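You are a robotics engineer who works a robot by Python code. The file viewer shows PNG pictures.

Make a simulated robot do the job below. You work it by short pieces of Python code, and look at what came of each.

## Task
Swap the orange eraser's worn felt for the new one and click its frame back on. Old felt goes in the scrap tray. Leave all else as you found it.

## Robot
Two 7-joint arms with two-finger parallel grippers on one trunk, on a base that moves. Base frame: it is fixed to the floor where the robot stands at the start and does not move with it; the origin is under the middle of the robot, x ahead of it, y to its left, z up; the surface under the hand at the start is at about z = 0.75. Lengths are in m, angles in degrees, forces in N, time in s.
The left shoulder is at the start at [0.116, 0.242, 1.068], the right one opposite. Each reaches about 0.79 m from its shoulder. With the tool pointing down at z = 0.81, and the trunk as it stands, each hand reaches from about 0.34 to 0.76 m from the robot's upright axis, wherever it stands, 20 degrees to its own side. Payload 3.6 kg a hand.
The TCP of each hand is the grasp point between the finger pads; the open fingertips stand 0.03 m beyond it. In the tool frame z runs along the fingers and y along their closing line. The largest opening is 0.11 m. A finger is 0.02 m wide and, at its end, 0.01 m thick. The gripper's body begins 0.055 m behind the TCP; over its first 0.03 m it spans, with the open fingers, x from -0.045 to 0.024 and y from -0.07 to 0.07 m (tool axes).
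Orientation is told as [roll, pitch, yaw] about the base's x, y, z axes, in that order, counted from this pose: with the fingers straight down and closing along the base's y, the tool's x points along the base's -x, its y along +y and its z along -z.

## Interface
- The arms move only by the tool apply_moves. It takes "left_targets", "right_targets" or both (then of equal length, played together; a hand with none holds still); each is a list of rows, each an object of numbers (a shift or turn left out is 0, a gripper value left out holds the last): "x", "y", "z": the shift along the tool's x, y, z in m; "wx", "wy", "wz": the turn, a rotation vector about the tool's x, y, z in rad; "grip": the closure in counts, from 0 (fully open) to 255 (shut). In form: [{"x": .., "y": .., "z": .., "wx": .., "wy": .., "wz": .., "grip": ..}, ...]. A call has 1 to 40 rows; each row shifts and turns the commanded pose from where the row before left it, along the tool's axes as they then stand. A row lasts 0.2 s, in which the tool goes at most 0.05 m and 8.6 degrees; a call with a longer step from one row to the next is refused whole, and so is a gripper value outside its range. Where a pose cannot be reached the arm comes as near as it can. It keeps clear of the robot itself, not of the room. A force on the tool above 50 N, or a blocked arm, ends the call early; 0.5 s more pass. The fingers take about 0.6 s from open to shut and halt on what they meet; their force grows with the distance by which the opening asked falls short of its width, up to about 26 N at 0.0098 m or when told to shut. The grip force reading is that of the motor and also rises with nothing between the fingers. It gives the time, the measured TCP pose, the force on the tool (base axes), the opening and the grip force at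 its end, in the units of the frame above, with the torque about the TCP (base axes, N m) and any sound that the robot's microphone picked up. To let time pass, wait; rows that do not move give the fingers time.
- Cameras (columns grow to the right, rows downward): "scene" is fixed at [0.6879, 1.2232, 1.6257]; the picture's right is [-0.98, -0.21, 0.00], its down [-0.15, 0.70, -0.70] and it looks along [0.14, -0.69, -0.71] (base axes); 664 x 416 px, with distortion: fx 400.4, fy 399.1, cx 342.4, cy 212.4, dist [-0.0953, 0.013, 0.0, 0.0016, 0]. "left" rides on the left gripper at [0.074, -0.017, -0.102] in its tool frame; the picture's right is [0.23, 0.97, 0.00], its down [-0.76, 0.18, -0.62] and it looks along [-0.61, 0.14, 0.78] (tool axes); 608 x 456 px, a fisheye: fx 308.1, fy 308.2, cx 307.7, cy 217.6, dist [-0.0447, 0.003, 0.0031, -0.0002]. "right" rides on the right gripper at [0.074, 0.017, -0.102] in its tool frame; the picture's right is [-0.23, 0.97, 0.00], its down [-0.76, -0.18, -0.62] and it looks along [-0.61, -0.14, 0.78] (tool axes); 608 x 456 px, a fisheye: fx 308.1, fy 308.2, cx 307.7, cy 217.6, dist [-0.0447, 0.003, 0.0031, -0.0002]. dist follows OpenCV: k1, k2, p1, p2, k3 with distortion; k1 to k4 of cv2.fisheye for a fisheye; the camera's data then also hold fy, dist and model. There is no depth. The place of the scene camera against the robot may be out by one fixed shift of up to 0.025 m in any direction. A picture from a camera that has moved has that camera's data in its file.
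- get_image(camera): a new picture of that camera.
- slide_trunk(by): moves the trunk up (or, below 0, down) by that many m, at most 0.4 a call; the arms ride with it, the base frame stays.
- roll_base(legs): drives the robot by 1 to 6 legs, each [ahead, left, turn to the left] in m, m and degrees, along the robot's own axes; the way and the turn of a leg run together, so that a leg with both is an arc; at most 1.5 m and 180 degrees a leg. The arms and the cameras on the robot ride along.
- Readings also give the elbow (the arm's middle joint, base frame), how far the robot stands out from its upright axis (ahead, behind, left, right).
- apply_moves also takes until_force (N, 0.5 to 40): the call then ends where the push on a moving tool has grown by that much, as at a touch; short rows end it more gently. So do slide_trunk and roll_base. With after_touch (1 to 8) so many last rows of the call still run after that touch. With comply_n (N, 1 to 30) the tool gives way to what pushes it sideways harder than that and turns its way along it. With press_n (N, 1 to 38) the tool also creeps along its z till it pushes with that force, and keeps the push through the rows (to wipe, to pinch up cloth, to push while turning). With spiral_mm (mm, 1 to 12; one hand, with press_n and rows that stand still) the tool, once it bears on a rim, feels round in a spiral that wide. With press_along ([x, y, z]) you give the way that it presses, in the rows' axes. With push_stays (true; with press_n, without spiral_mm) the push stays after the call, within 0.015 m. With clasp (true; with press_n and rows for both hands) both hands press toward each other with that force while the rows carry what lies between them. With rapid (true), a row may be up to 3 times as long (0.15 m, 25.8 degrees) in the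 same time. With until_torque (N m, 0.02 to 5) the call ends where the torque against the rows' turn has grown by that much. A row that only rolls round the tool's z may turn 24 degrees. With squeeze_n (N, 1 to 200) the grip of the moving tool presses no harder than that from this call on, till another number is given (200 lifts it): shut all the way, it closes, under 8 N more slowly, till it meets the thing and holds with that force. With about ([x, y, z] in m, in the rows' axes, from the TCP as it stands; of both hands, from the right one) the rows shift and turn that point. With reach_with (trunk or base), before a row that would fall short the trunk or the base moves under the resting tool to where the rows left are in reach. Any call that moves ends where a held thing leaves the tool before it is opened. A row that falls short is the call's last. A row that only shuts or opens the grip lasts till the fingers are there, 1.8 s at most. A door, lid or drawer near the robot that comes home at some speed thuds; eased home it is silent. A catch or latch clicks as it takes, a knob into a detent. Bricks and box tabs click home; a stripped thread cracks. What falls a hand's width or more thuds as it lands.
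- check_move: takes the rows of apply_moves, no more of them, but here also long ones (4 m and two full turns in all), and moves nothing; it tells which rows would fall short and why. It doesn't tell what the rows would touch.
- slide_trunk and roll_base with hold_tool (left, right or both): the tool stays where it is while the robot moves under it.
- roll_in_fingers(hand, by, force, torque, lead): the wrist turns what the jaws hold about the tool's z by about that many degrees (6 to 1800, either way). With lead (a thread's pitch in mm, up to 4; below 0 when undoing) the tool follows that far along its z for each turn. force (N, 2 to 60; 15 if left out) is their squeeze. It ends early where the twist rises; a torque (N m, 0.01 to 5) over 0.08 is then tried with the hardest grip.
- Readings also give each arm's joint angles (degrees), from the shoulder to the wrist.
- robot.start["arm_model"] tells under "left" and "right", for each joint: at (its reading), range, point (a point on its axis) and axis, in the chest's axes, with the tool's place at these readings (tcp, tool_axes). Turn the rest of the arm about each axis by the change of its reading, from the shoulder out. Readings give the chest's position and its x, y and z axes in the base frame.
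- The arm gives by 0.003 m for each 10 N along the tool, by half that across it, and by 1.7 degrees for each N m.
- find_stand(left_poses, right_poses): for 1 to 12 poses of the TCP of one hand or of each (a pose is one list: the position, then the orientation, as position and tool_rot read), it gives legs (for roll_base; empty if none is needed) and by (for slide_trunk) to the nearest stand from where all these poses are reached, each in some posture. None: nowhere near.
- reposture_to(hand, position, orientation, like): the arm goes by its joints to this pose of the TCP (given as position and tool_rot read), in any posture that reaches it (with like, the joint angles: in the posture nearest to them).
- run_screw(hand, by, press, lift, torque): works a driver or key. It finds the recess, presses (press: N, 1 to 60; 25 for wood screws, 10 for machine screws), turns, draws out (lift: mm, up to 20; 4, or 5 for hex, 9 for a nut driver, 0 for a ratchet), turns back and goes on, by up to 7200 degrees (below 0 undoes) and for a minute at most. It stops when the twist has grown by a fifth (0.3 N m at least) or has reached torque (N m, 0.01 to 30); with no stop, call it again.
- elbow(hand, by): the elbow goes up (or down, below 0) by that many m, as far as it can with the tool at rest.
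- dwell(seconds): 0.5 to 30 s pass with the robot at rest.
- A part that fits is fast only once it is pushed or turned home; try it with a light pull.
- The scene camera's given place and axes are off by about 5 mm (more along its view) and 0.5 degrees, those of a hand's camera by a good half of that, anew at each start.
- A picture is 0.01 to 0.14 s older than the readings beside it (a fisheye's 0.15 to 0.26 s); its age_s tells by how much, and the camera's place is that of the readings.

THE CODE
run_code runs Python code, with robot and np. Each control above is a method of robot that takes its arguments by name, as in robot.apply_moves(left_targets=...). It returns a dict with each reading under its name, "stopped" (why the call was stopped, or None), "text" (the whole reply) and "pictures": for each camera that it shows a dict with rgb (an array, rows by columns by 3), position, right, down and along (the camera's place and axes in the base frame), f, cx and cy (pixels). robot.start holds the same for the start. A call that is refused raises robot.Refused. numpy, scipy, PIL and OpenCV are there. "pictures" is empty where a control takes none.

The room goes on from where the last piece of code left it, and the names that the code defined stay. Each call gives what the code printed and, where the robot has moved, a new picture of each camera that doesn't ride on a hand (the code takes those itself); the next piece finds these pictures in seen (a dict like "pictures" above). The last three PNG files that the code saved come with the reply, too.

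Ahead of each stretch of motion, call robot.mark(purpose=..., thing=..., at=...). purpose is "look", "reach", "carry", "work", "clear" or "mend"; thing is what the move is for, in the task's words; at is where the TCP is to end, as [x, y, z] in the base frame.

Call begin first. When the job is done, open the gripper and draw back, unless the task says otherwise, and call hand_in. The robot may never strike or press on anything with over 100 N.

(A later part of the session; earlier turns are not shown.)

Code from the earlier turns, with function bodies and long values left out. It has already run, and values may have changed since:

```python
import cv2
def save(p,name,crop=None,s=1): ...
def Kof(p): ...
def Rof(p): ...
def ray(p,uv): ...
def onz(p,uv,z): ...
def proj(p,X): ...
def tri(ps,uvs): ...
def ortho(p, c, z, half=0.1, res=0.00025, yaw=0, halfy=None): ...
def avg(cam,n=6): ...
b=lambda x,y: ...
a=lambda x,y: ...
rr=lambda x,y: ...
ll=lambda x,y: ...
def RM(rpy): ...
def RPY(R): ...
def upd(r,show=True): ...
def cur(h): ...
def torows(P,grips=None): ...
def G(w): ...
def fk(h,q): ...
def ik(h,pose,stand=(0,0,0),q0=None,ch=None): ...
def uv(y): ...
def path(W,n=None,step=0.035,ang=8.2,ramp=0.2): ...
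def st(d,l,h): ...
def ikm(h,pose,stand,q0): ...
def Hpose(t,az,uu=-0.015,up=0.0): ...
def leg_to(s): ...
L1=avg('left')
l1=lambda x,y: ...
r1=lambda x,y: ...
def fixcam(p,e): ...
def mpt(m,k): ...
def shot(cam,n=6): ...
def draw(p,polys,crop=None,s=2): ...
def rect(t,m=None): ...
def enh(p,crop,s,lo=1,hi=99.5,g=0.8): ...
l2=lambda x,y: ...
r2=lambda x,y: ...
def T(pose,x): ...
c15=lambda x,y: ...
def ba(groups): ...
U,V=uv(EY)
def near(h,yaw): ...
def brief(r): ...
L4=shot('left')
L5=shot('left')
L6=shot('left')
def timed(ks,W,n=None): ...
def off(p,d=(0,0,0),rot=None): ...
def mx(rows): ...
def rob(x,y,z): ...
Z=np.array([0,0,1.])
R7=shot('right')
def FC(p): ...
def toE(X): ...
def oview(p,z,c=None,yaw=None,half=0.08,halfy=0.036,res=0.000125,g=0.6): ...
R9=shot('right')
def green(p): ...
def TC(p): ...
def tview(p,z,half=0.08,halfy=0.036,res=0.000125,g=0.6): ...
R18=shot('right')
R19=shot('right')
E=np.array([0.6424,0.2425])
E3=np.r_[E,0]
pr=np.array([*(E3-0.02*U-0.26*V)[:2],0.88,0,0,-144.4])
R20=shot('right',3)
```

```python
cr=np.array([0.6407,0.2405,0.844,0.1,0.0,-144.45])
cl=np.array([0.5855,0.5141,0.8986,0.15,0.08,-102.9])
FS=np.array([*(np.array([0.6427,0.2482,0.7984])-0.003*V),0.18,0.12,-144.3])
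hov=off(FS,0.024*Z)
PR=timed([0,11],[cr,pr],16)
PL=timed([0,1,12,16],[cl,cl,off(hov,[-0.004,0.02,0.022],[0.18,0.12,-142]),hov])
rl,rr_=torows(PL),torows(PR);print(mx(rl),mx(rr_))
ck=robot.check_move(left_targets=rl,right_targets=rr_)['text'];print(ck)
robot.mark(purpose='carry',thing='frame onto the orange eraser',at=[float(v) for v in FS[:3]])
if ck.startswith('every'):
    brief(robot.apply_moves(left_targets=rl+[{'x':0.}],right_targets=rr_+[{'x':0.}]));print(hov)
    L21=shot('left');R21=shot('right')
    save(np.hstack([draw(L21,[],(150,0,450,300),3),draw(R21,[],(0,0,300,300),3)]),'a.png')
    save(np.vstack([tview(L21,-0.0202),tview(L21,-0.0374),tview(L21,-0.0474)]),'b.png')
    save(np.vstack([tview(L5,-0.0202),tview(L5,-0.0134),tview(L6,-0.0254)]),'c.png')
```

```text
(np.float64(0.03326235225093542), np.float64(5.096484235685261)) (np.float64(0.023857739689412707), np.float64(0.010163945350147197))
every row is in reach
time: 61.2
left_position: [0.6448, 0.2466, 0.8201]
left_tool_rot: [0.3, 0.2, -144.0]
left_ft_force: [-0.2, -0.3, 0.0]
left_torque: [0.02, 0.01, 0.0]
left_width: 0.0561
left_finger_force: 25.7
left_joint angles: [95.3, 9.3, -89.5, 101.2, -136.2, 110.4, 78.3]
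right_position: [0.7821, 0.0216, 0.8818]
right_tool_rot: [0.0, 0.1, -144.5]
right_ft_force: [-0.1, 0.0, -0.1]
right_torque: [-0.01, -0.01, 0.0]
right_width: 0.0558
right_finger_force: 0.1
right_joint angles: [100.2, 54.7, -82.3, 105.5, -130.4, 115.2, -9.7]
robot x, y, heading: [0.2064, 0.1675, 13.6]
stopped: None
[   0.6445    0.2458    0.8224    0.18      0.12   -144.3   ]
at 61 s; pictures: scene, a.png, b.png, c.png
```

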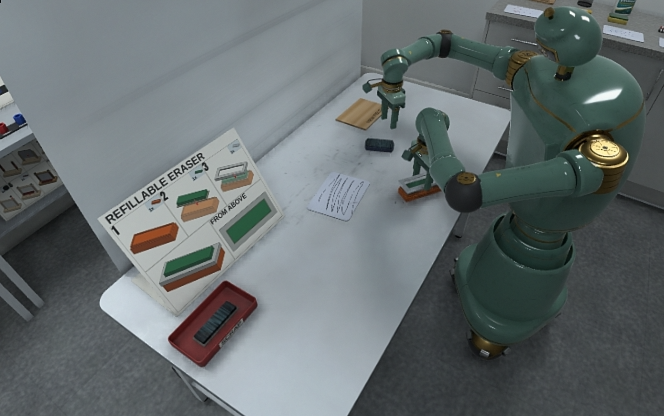

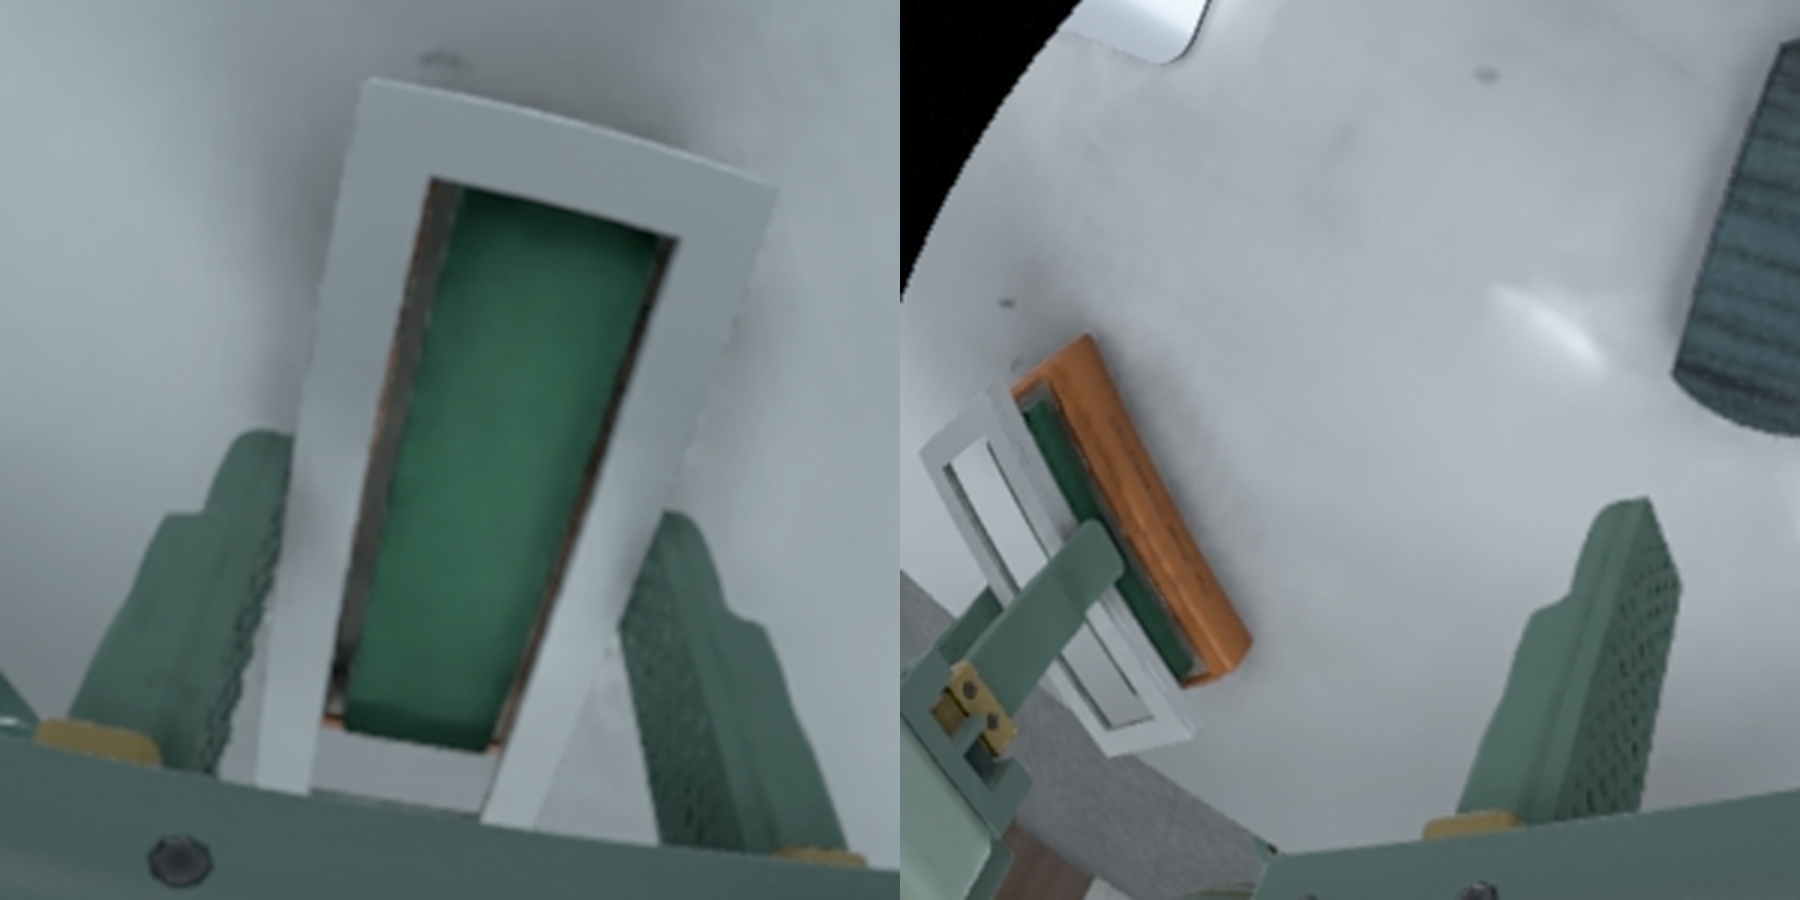

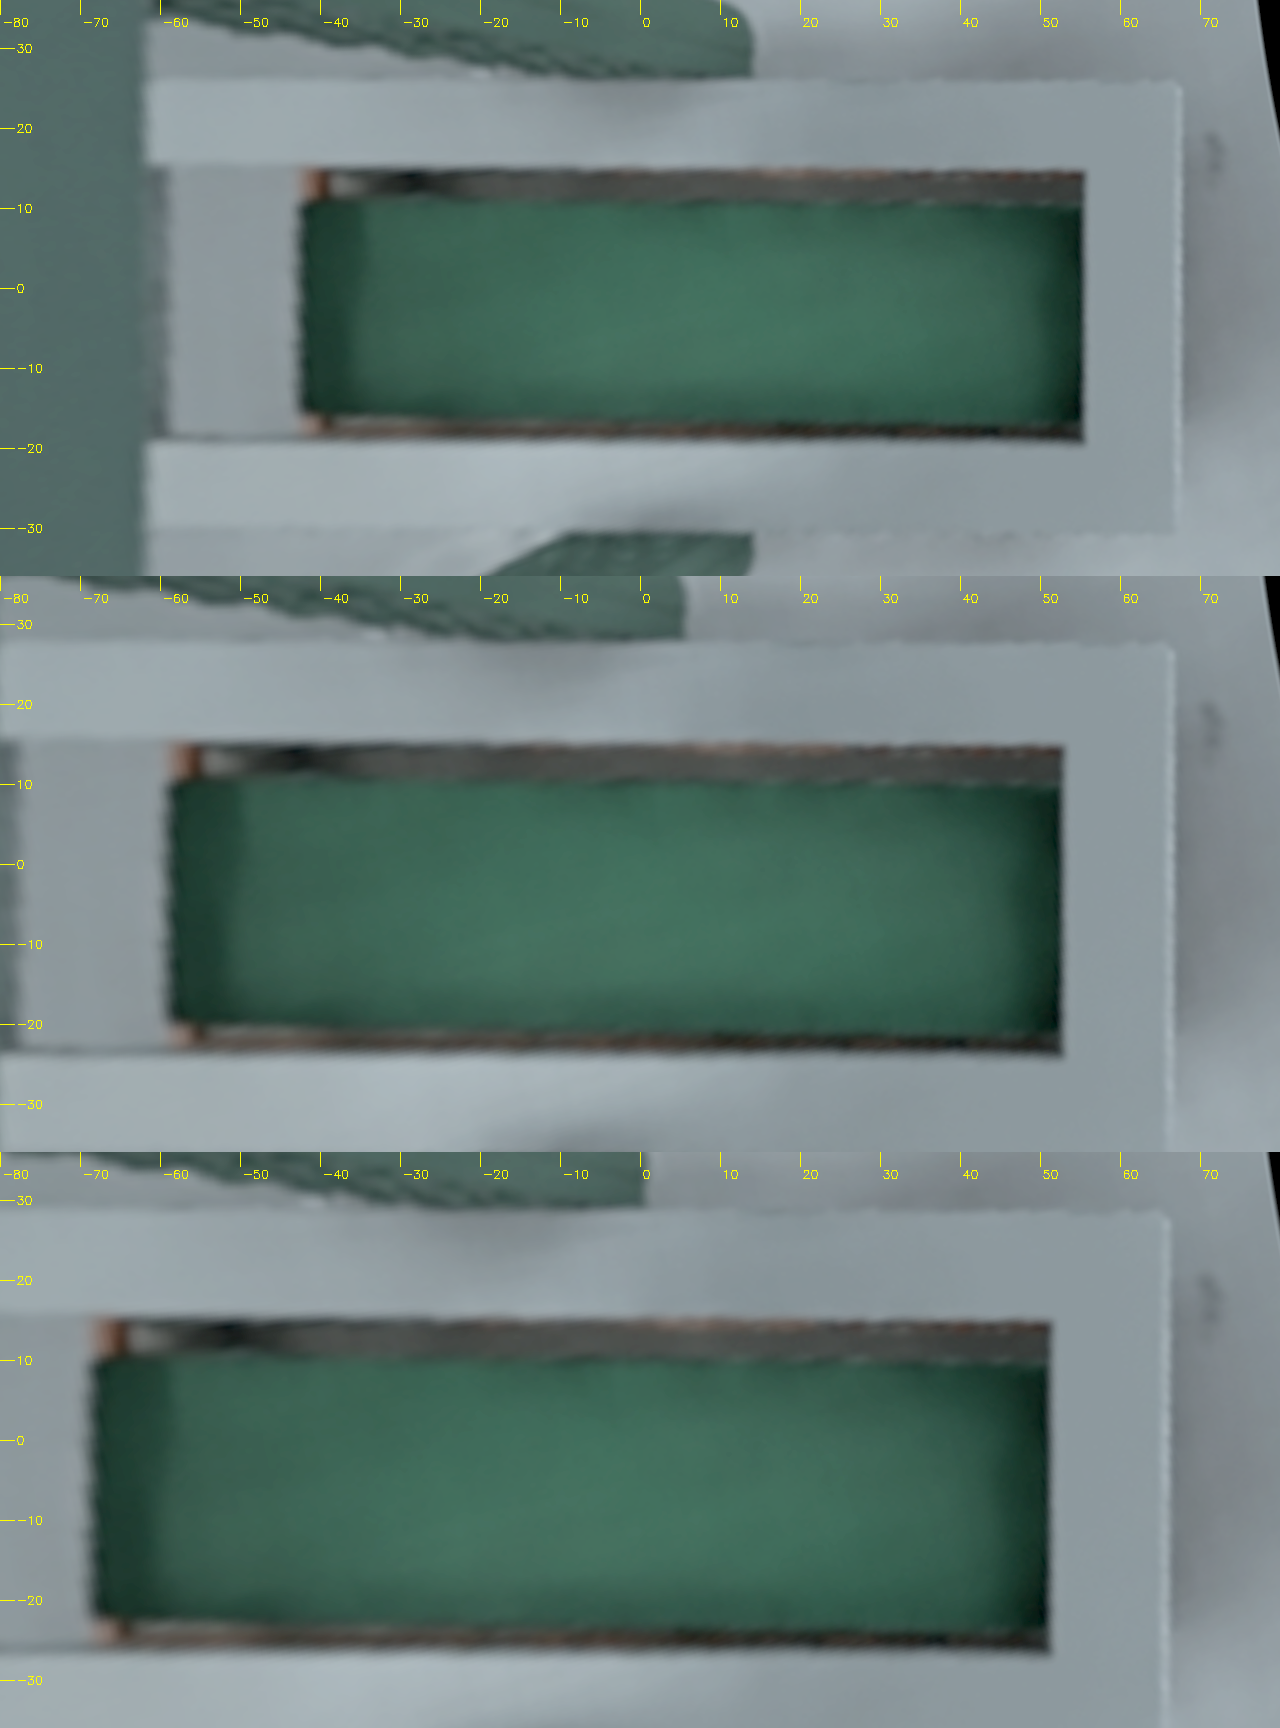

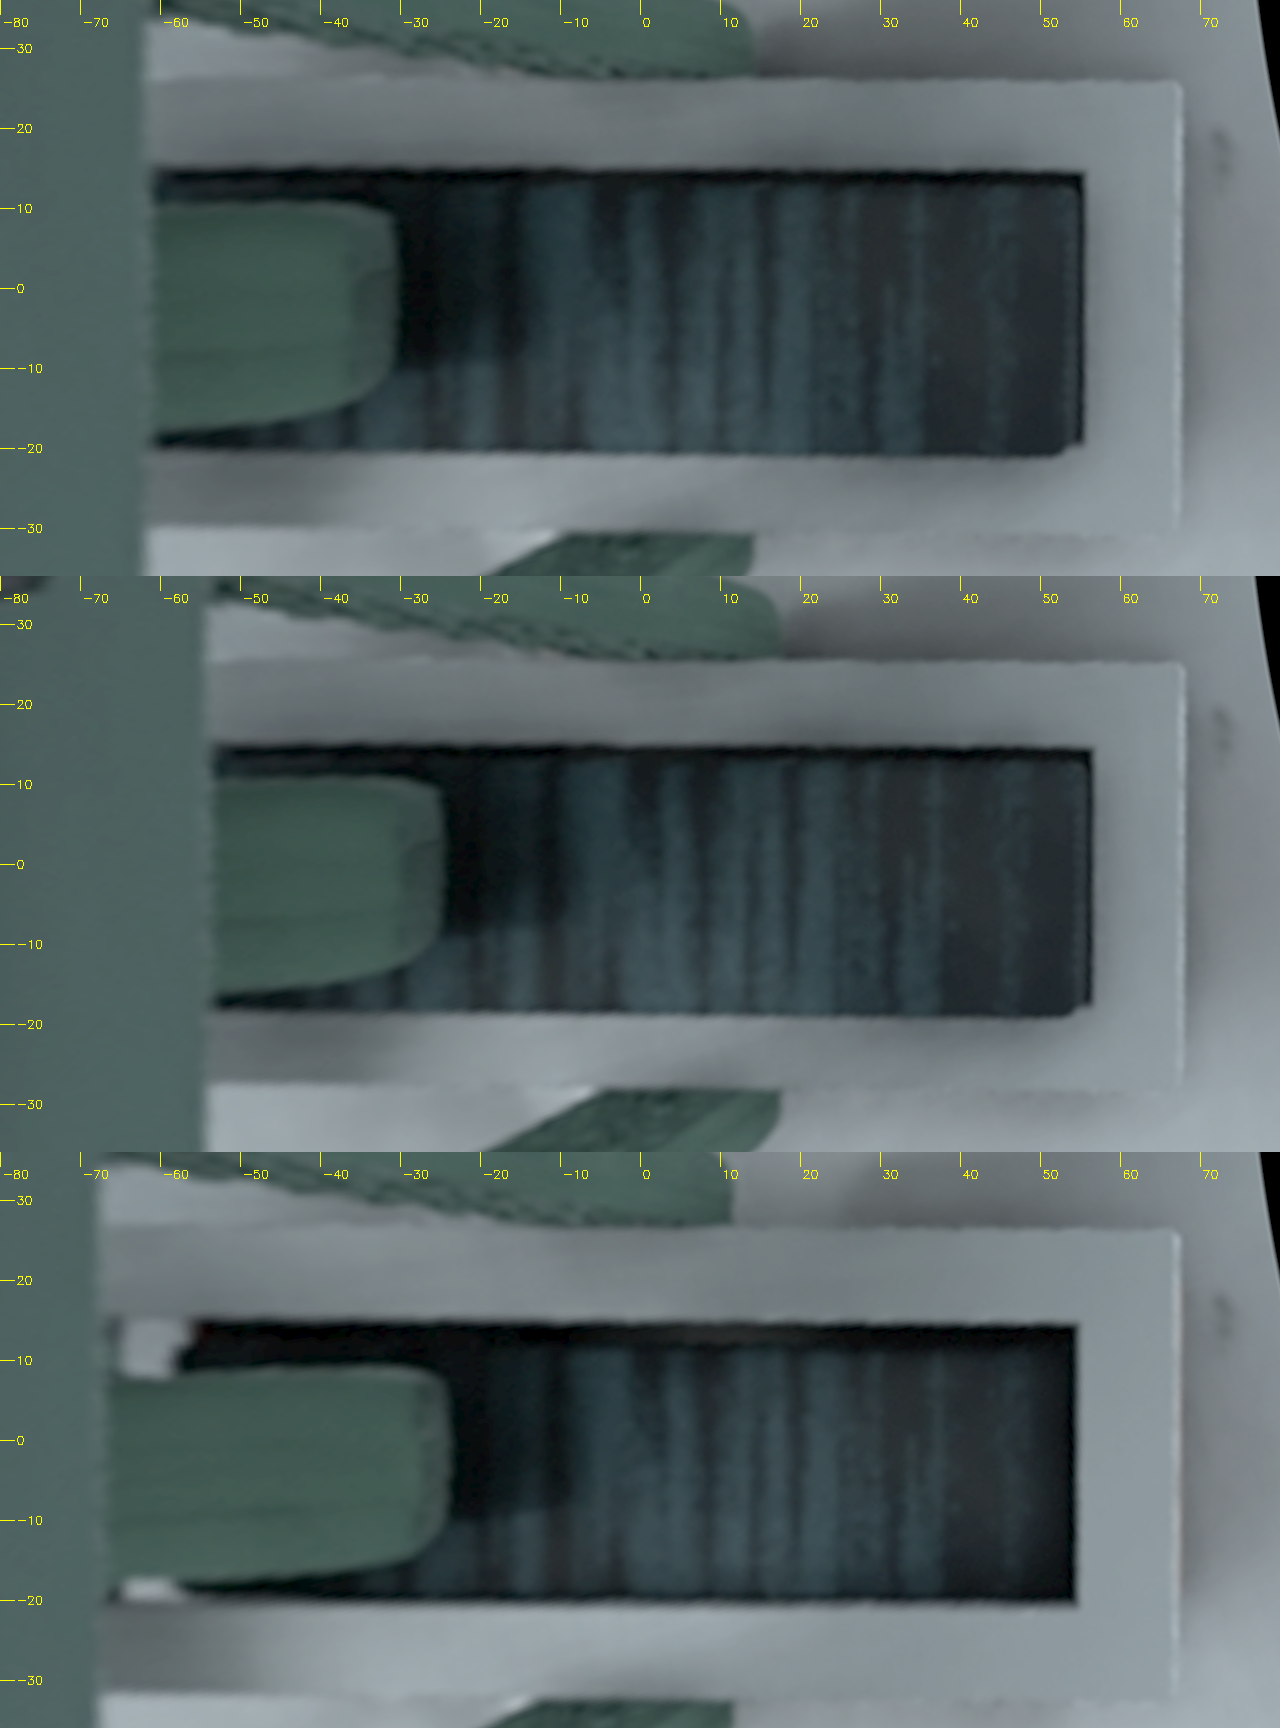

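```python
brief(robot.apply_moves(left_targets=[{'x':-0.0007,'y':0.0012,'z':0.004,'wz':0.006},{'x':-0.0006,'y':0.001,'z':0.004,'wz':0.005},{'z':0.003},{'z':0.0}]))
L22=shot('left');R22=shot('right')
save(np.vstack([tview(L22,-0.0259),tview(L6,-0.0254,g=0.45)]),'b.png');save(enh(R22,(0,100,150,270),7),'a.png')
```

```text
time: 62.3
left_position: [0.6457, 0.244, 0.8109]
left_tool_rot: [0.3, 0.2, -145.0]
left_ft_force: [-0.6, -0.1, 0.3]
left_torque: [0.02, 0.01, 0.04]
left_width: 0.0561
left_finger_force: 25.8
left_joint angles: [94.4, 8.8, -90.3, 100.4, -136.6, 109.4, 77.7]
right_position: [0.782, 0.0215, 0.8818]
right_tool_rot: [0.0, 0.1, -144.5]
right_ft_force: [-1.0, 0.7, 0.2]
right_torque: [0.0, 0.01, -0.03]
right_width: 0.0558
right_finger_force: 0.1
right_joint angles: [100.2, 54.7, -82.3, 105.5, -130.4, 115.2, -9.7]
robot x, y, heading: [0.2064, 0.1675, 13.6]
stopped: None
at 62 s; pictures: scene, b.png, a.png
```

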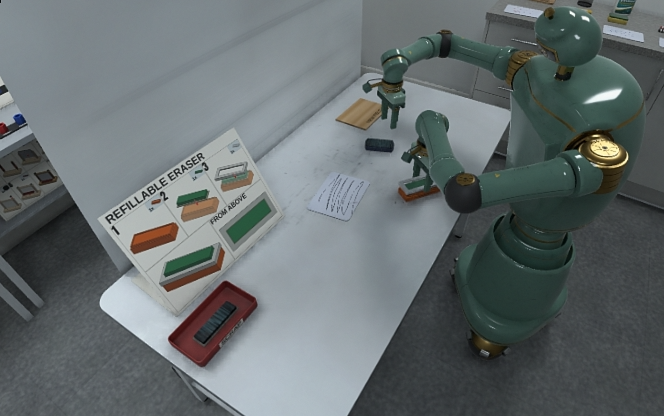

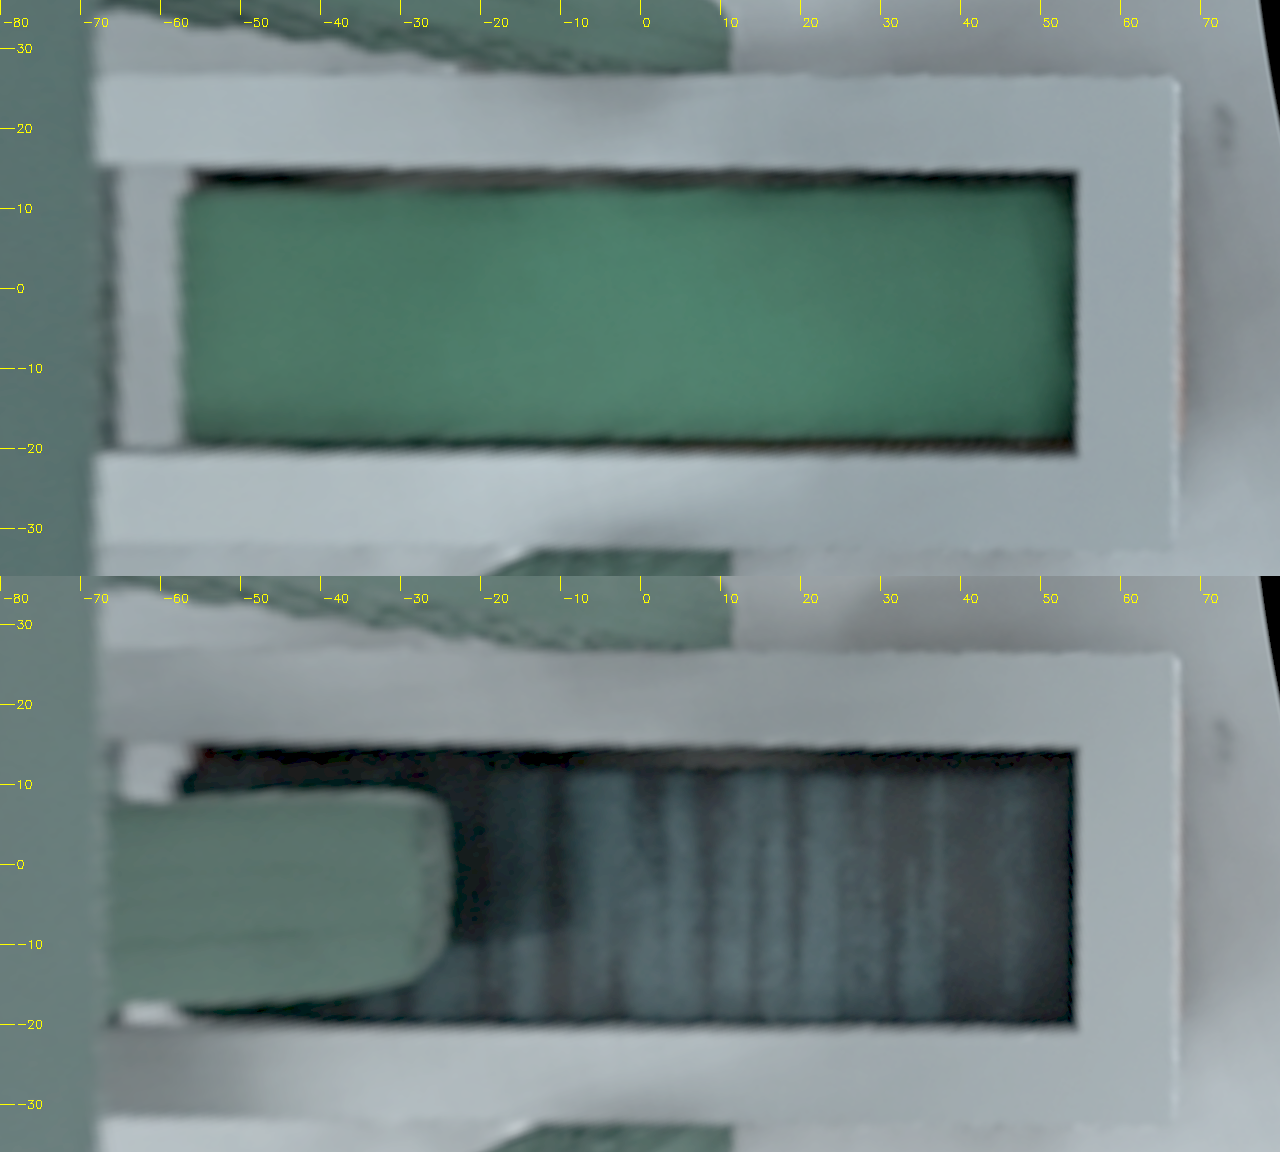

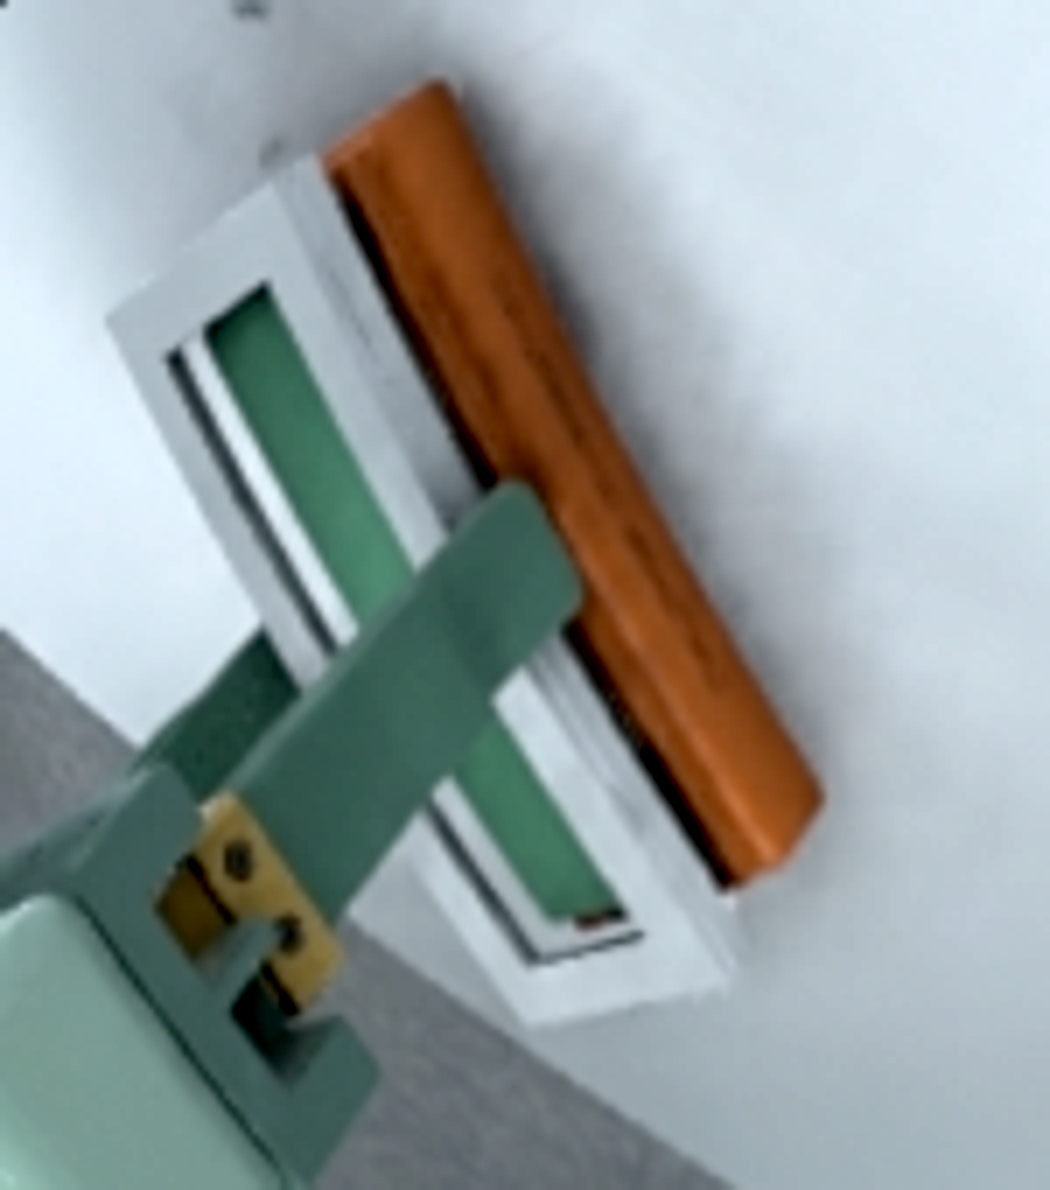

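```python
robot.mark(purpose='work',thing='frame onto the orange eraser',at=[0.6455,0.2442,0.7984])
brief(robot.apply_moves(left_targets=[{'x':0.0002,'z':0.002,'wz':-0.005}]+[{'z':0.002}]*9,until_force=22))
L23=shot('left');R23=shot('right')
save(np.vstack([tview(L23,-0.0134),tview(L5,-0.0134,g=0.45)]),'b.png');save(enh(R23,(0,100,150,270),7),'a.png')
```

```text
time: 64.7
left_position: [0.6451, 0.2431, 0.7964]
left_tool_rot: [0.0, 0.3, -144.6]
left_ft_force: [-0.4, 2.8, 13.0]
left_torque: [0.2, 0.08, -0.01]
left_width: 0.0567
left_finger_force: 25.4
left_joint angles: [92.9, 8.4, -91.3, 99.3, -137.7, 108.2, 78.3]
right_position: [0.7816, 0.0214, 0.8818]
right_tool_rot: [0.0, 0.1, -144.5]
right_ft_force: [0.4, -0.1, -0.4]
right_torque: [0.02, -0.01, 0.0]
right_width: 0.0558
right_finger_force: 0.1
right_joint angles: [100.2, 54.7, -82.3, 105.5, -130.4, 115.2, -9.7]
robot x, y, heading: [0.2064, 0.1675, 13.6]
heard: snap
stopped: None
at 65 s; pictures: scene, b.png, a.png
```

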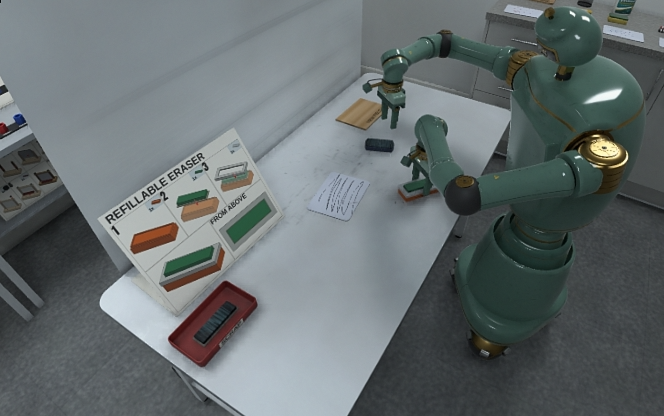

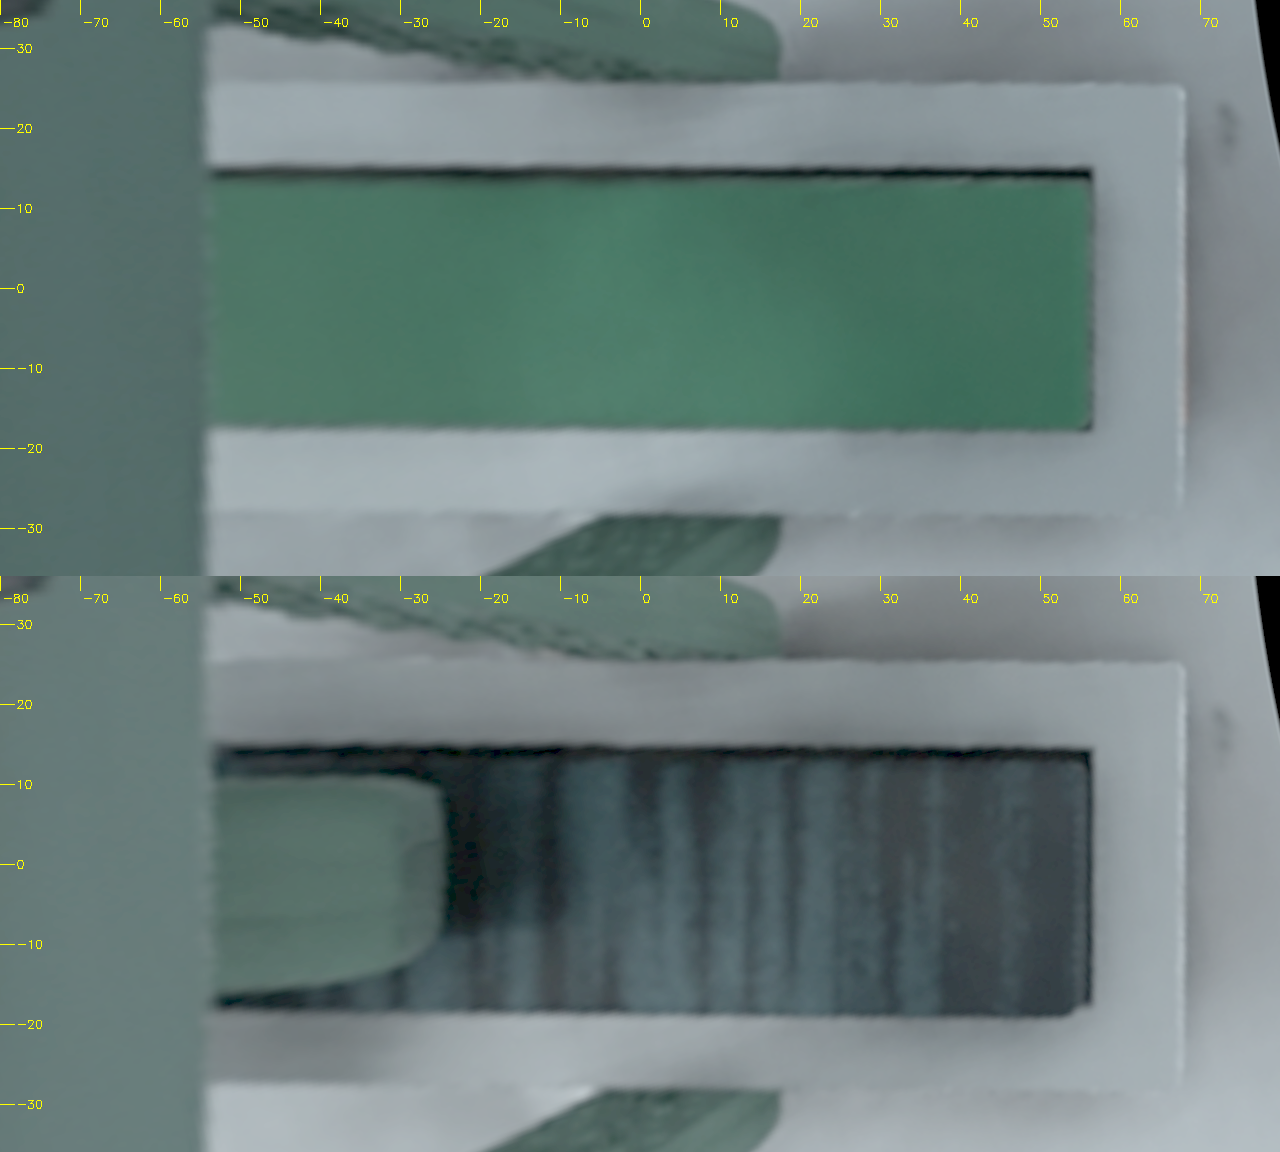

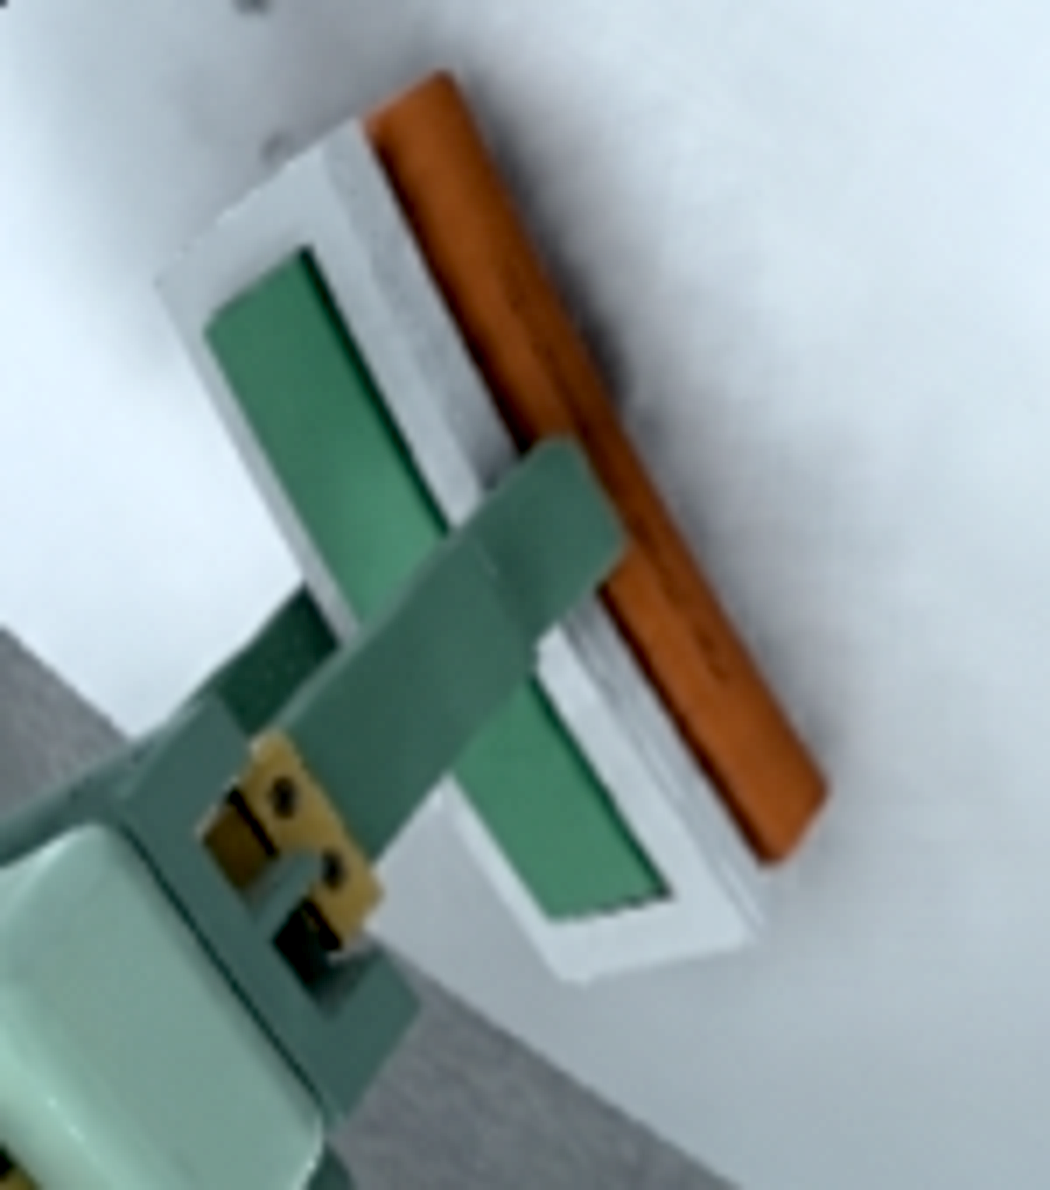

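```python
robot.mark(purpose='work',thing='frame, light pull to check that it holds',at=[0.6452,0.2436,0.805])
brief(robot.apply_moves(left_targets=[{'z':-0.003},{'z':-0.004},{'z':-0.004},{'z':-0.003},{'z':0.0},{'z':0.0},{'z':0.0}]))
L24=shot('left');R24=shot('right')
save(np.hstack([enh(R23,(0,100,150,270),6),enh(R24,(0,100,150,270),6)]),'a.png')
def side(p,v,c):
    uu,zz=np.meshgrid(np.arange(-0.08,0.08,0.000125),np.arange(0.80,0.745,-0.000125))
    X=c+uu.reshape(-1,1)*U+v*V+zz.reshape(-1,1)*Z;q=proj(FC(p),X).astype(np.float32)
    im=cv2.remap(p['rgb'],q[:,0].reshape(uu.shape),q[:,1].reshape(uu.shape),cv2.INTER_CUBIC)
    for z in np.arange(0.75,0.80,0.005):
        y=int(round((0.8-z)/0.000125));cv2.line(im,(0,y),(30,y),(255,255,0),1);cv2.putText(im,'%.3f'%z,(32,y+4),0,.4,(255,255,0))
    return im
save(np.vstack([side(R23,-0.027,E3),side(R24,-0.027,E3),side(L1,0.027,np.array([0.6404,0.2472,0]))]),'b.png')
save(np.vstack([tview(L24,-0.0134),tview(L4,-0.0134,g=0.45)]),'c.png')
```

```text
time: 66.1
left_position: [0.6455, 0.2438, 0.8055]
left_tool_rot: [0.1, 0.2, -144.6]
left_ft_force: [-0.1, 0.7, -0.6]
left_mean force: [-0.25, -0.15, -1.12]
left_torque: [0.0, 0.0, -0.03]
left_width: 0.0563
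left_finger_force: 25.6
left_joint angles: [93.8, 8.7, -90.7, 100.2, -137.0, 108.8, 78.4]
right_position: [0.782, 0.0215, 0.8819]
right_tool_rot: [0.0, 0.1, -144.5]
right_ft_force: [0.4, 0.0, 0.4]
right_mean force: [0.22, -0.08, 0.24]
right_torque: [0.02, 0.02, -0.02]
right_width: 0.0558
right_finger_force: 0.1
right_joint angles: [100.2, 54.7, -82.3, 105.5, -130.4, 115.2, -9.7]
robot x, y, heading: [0.2064, 0.1675, 13.6]
stopped: None
at 66 s; pictures: scene, a.png, b.png, c.png
```

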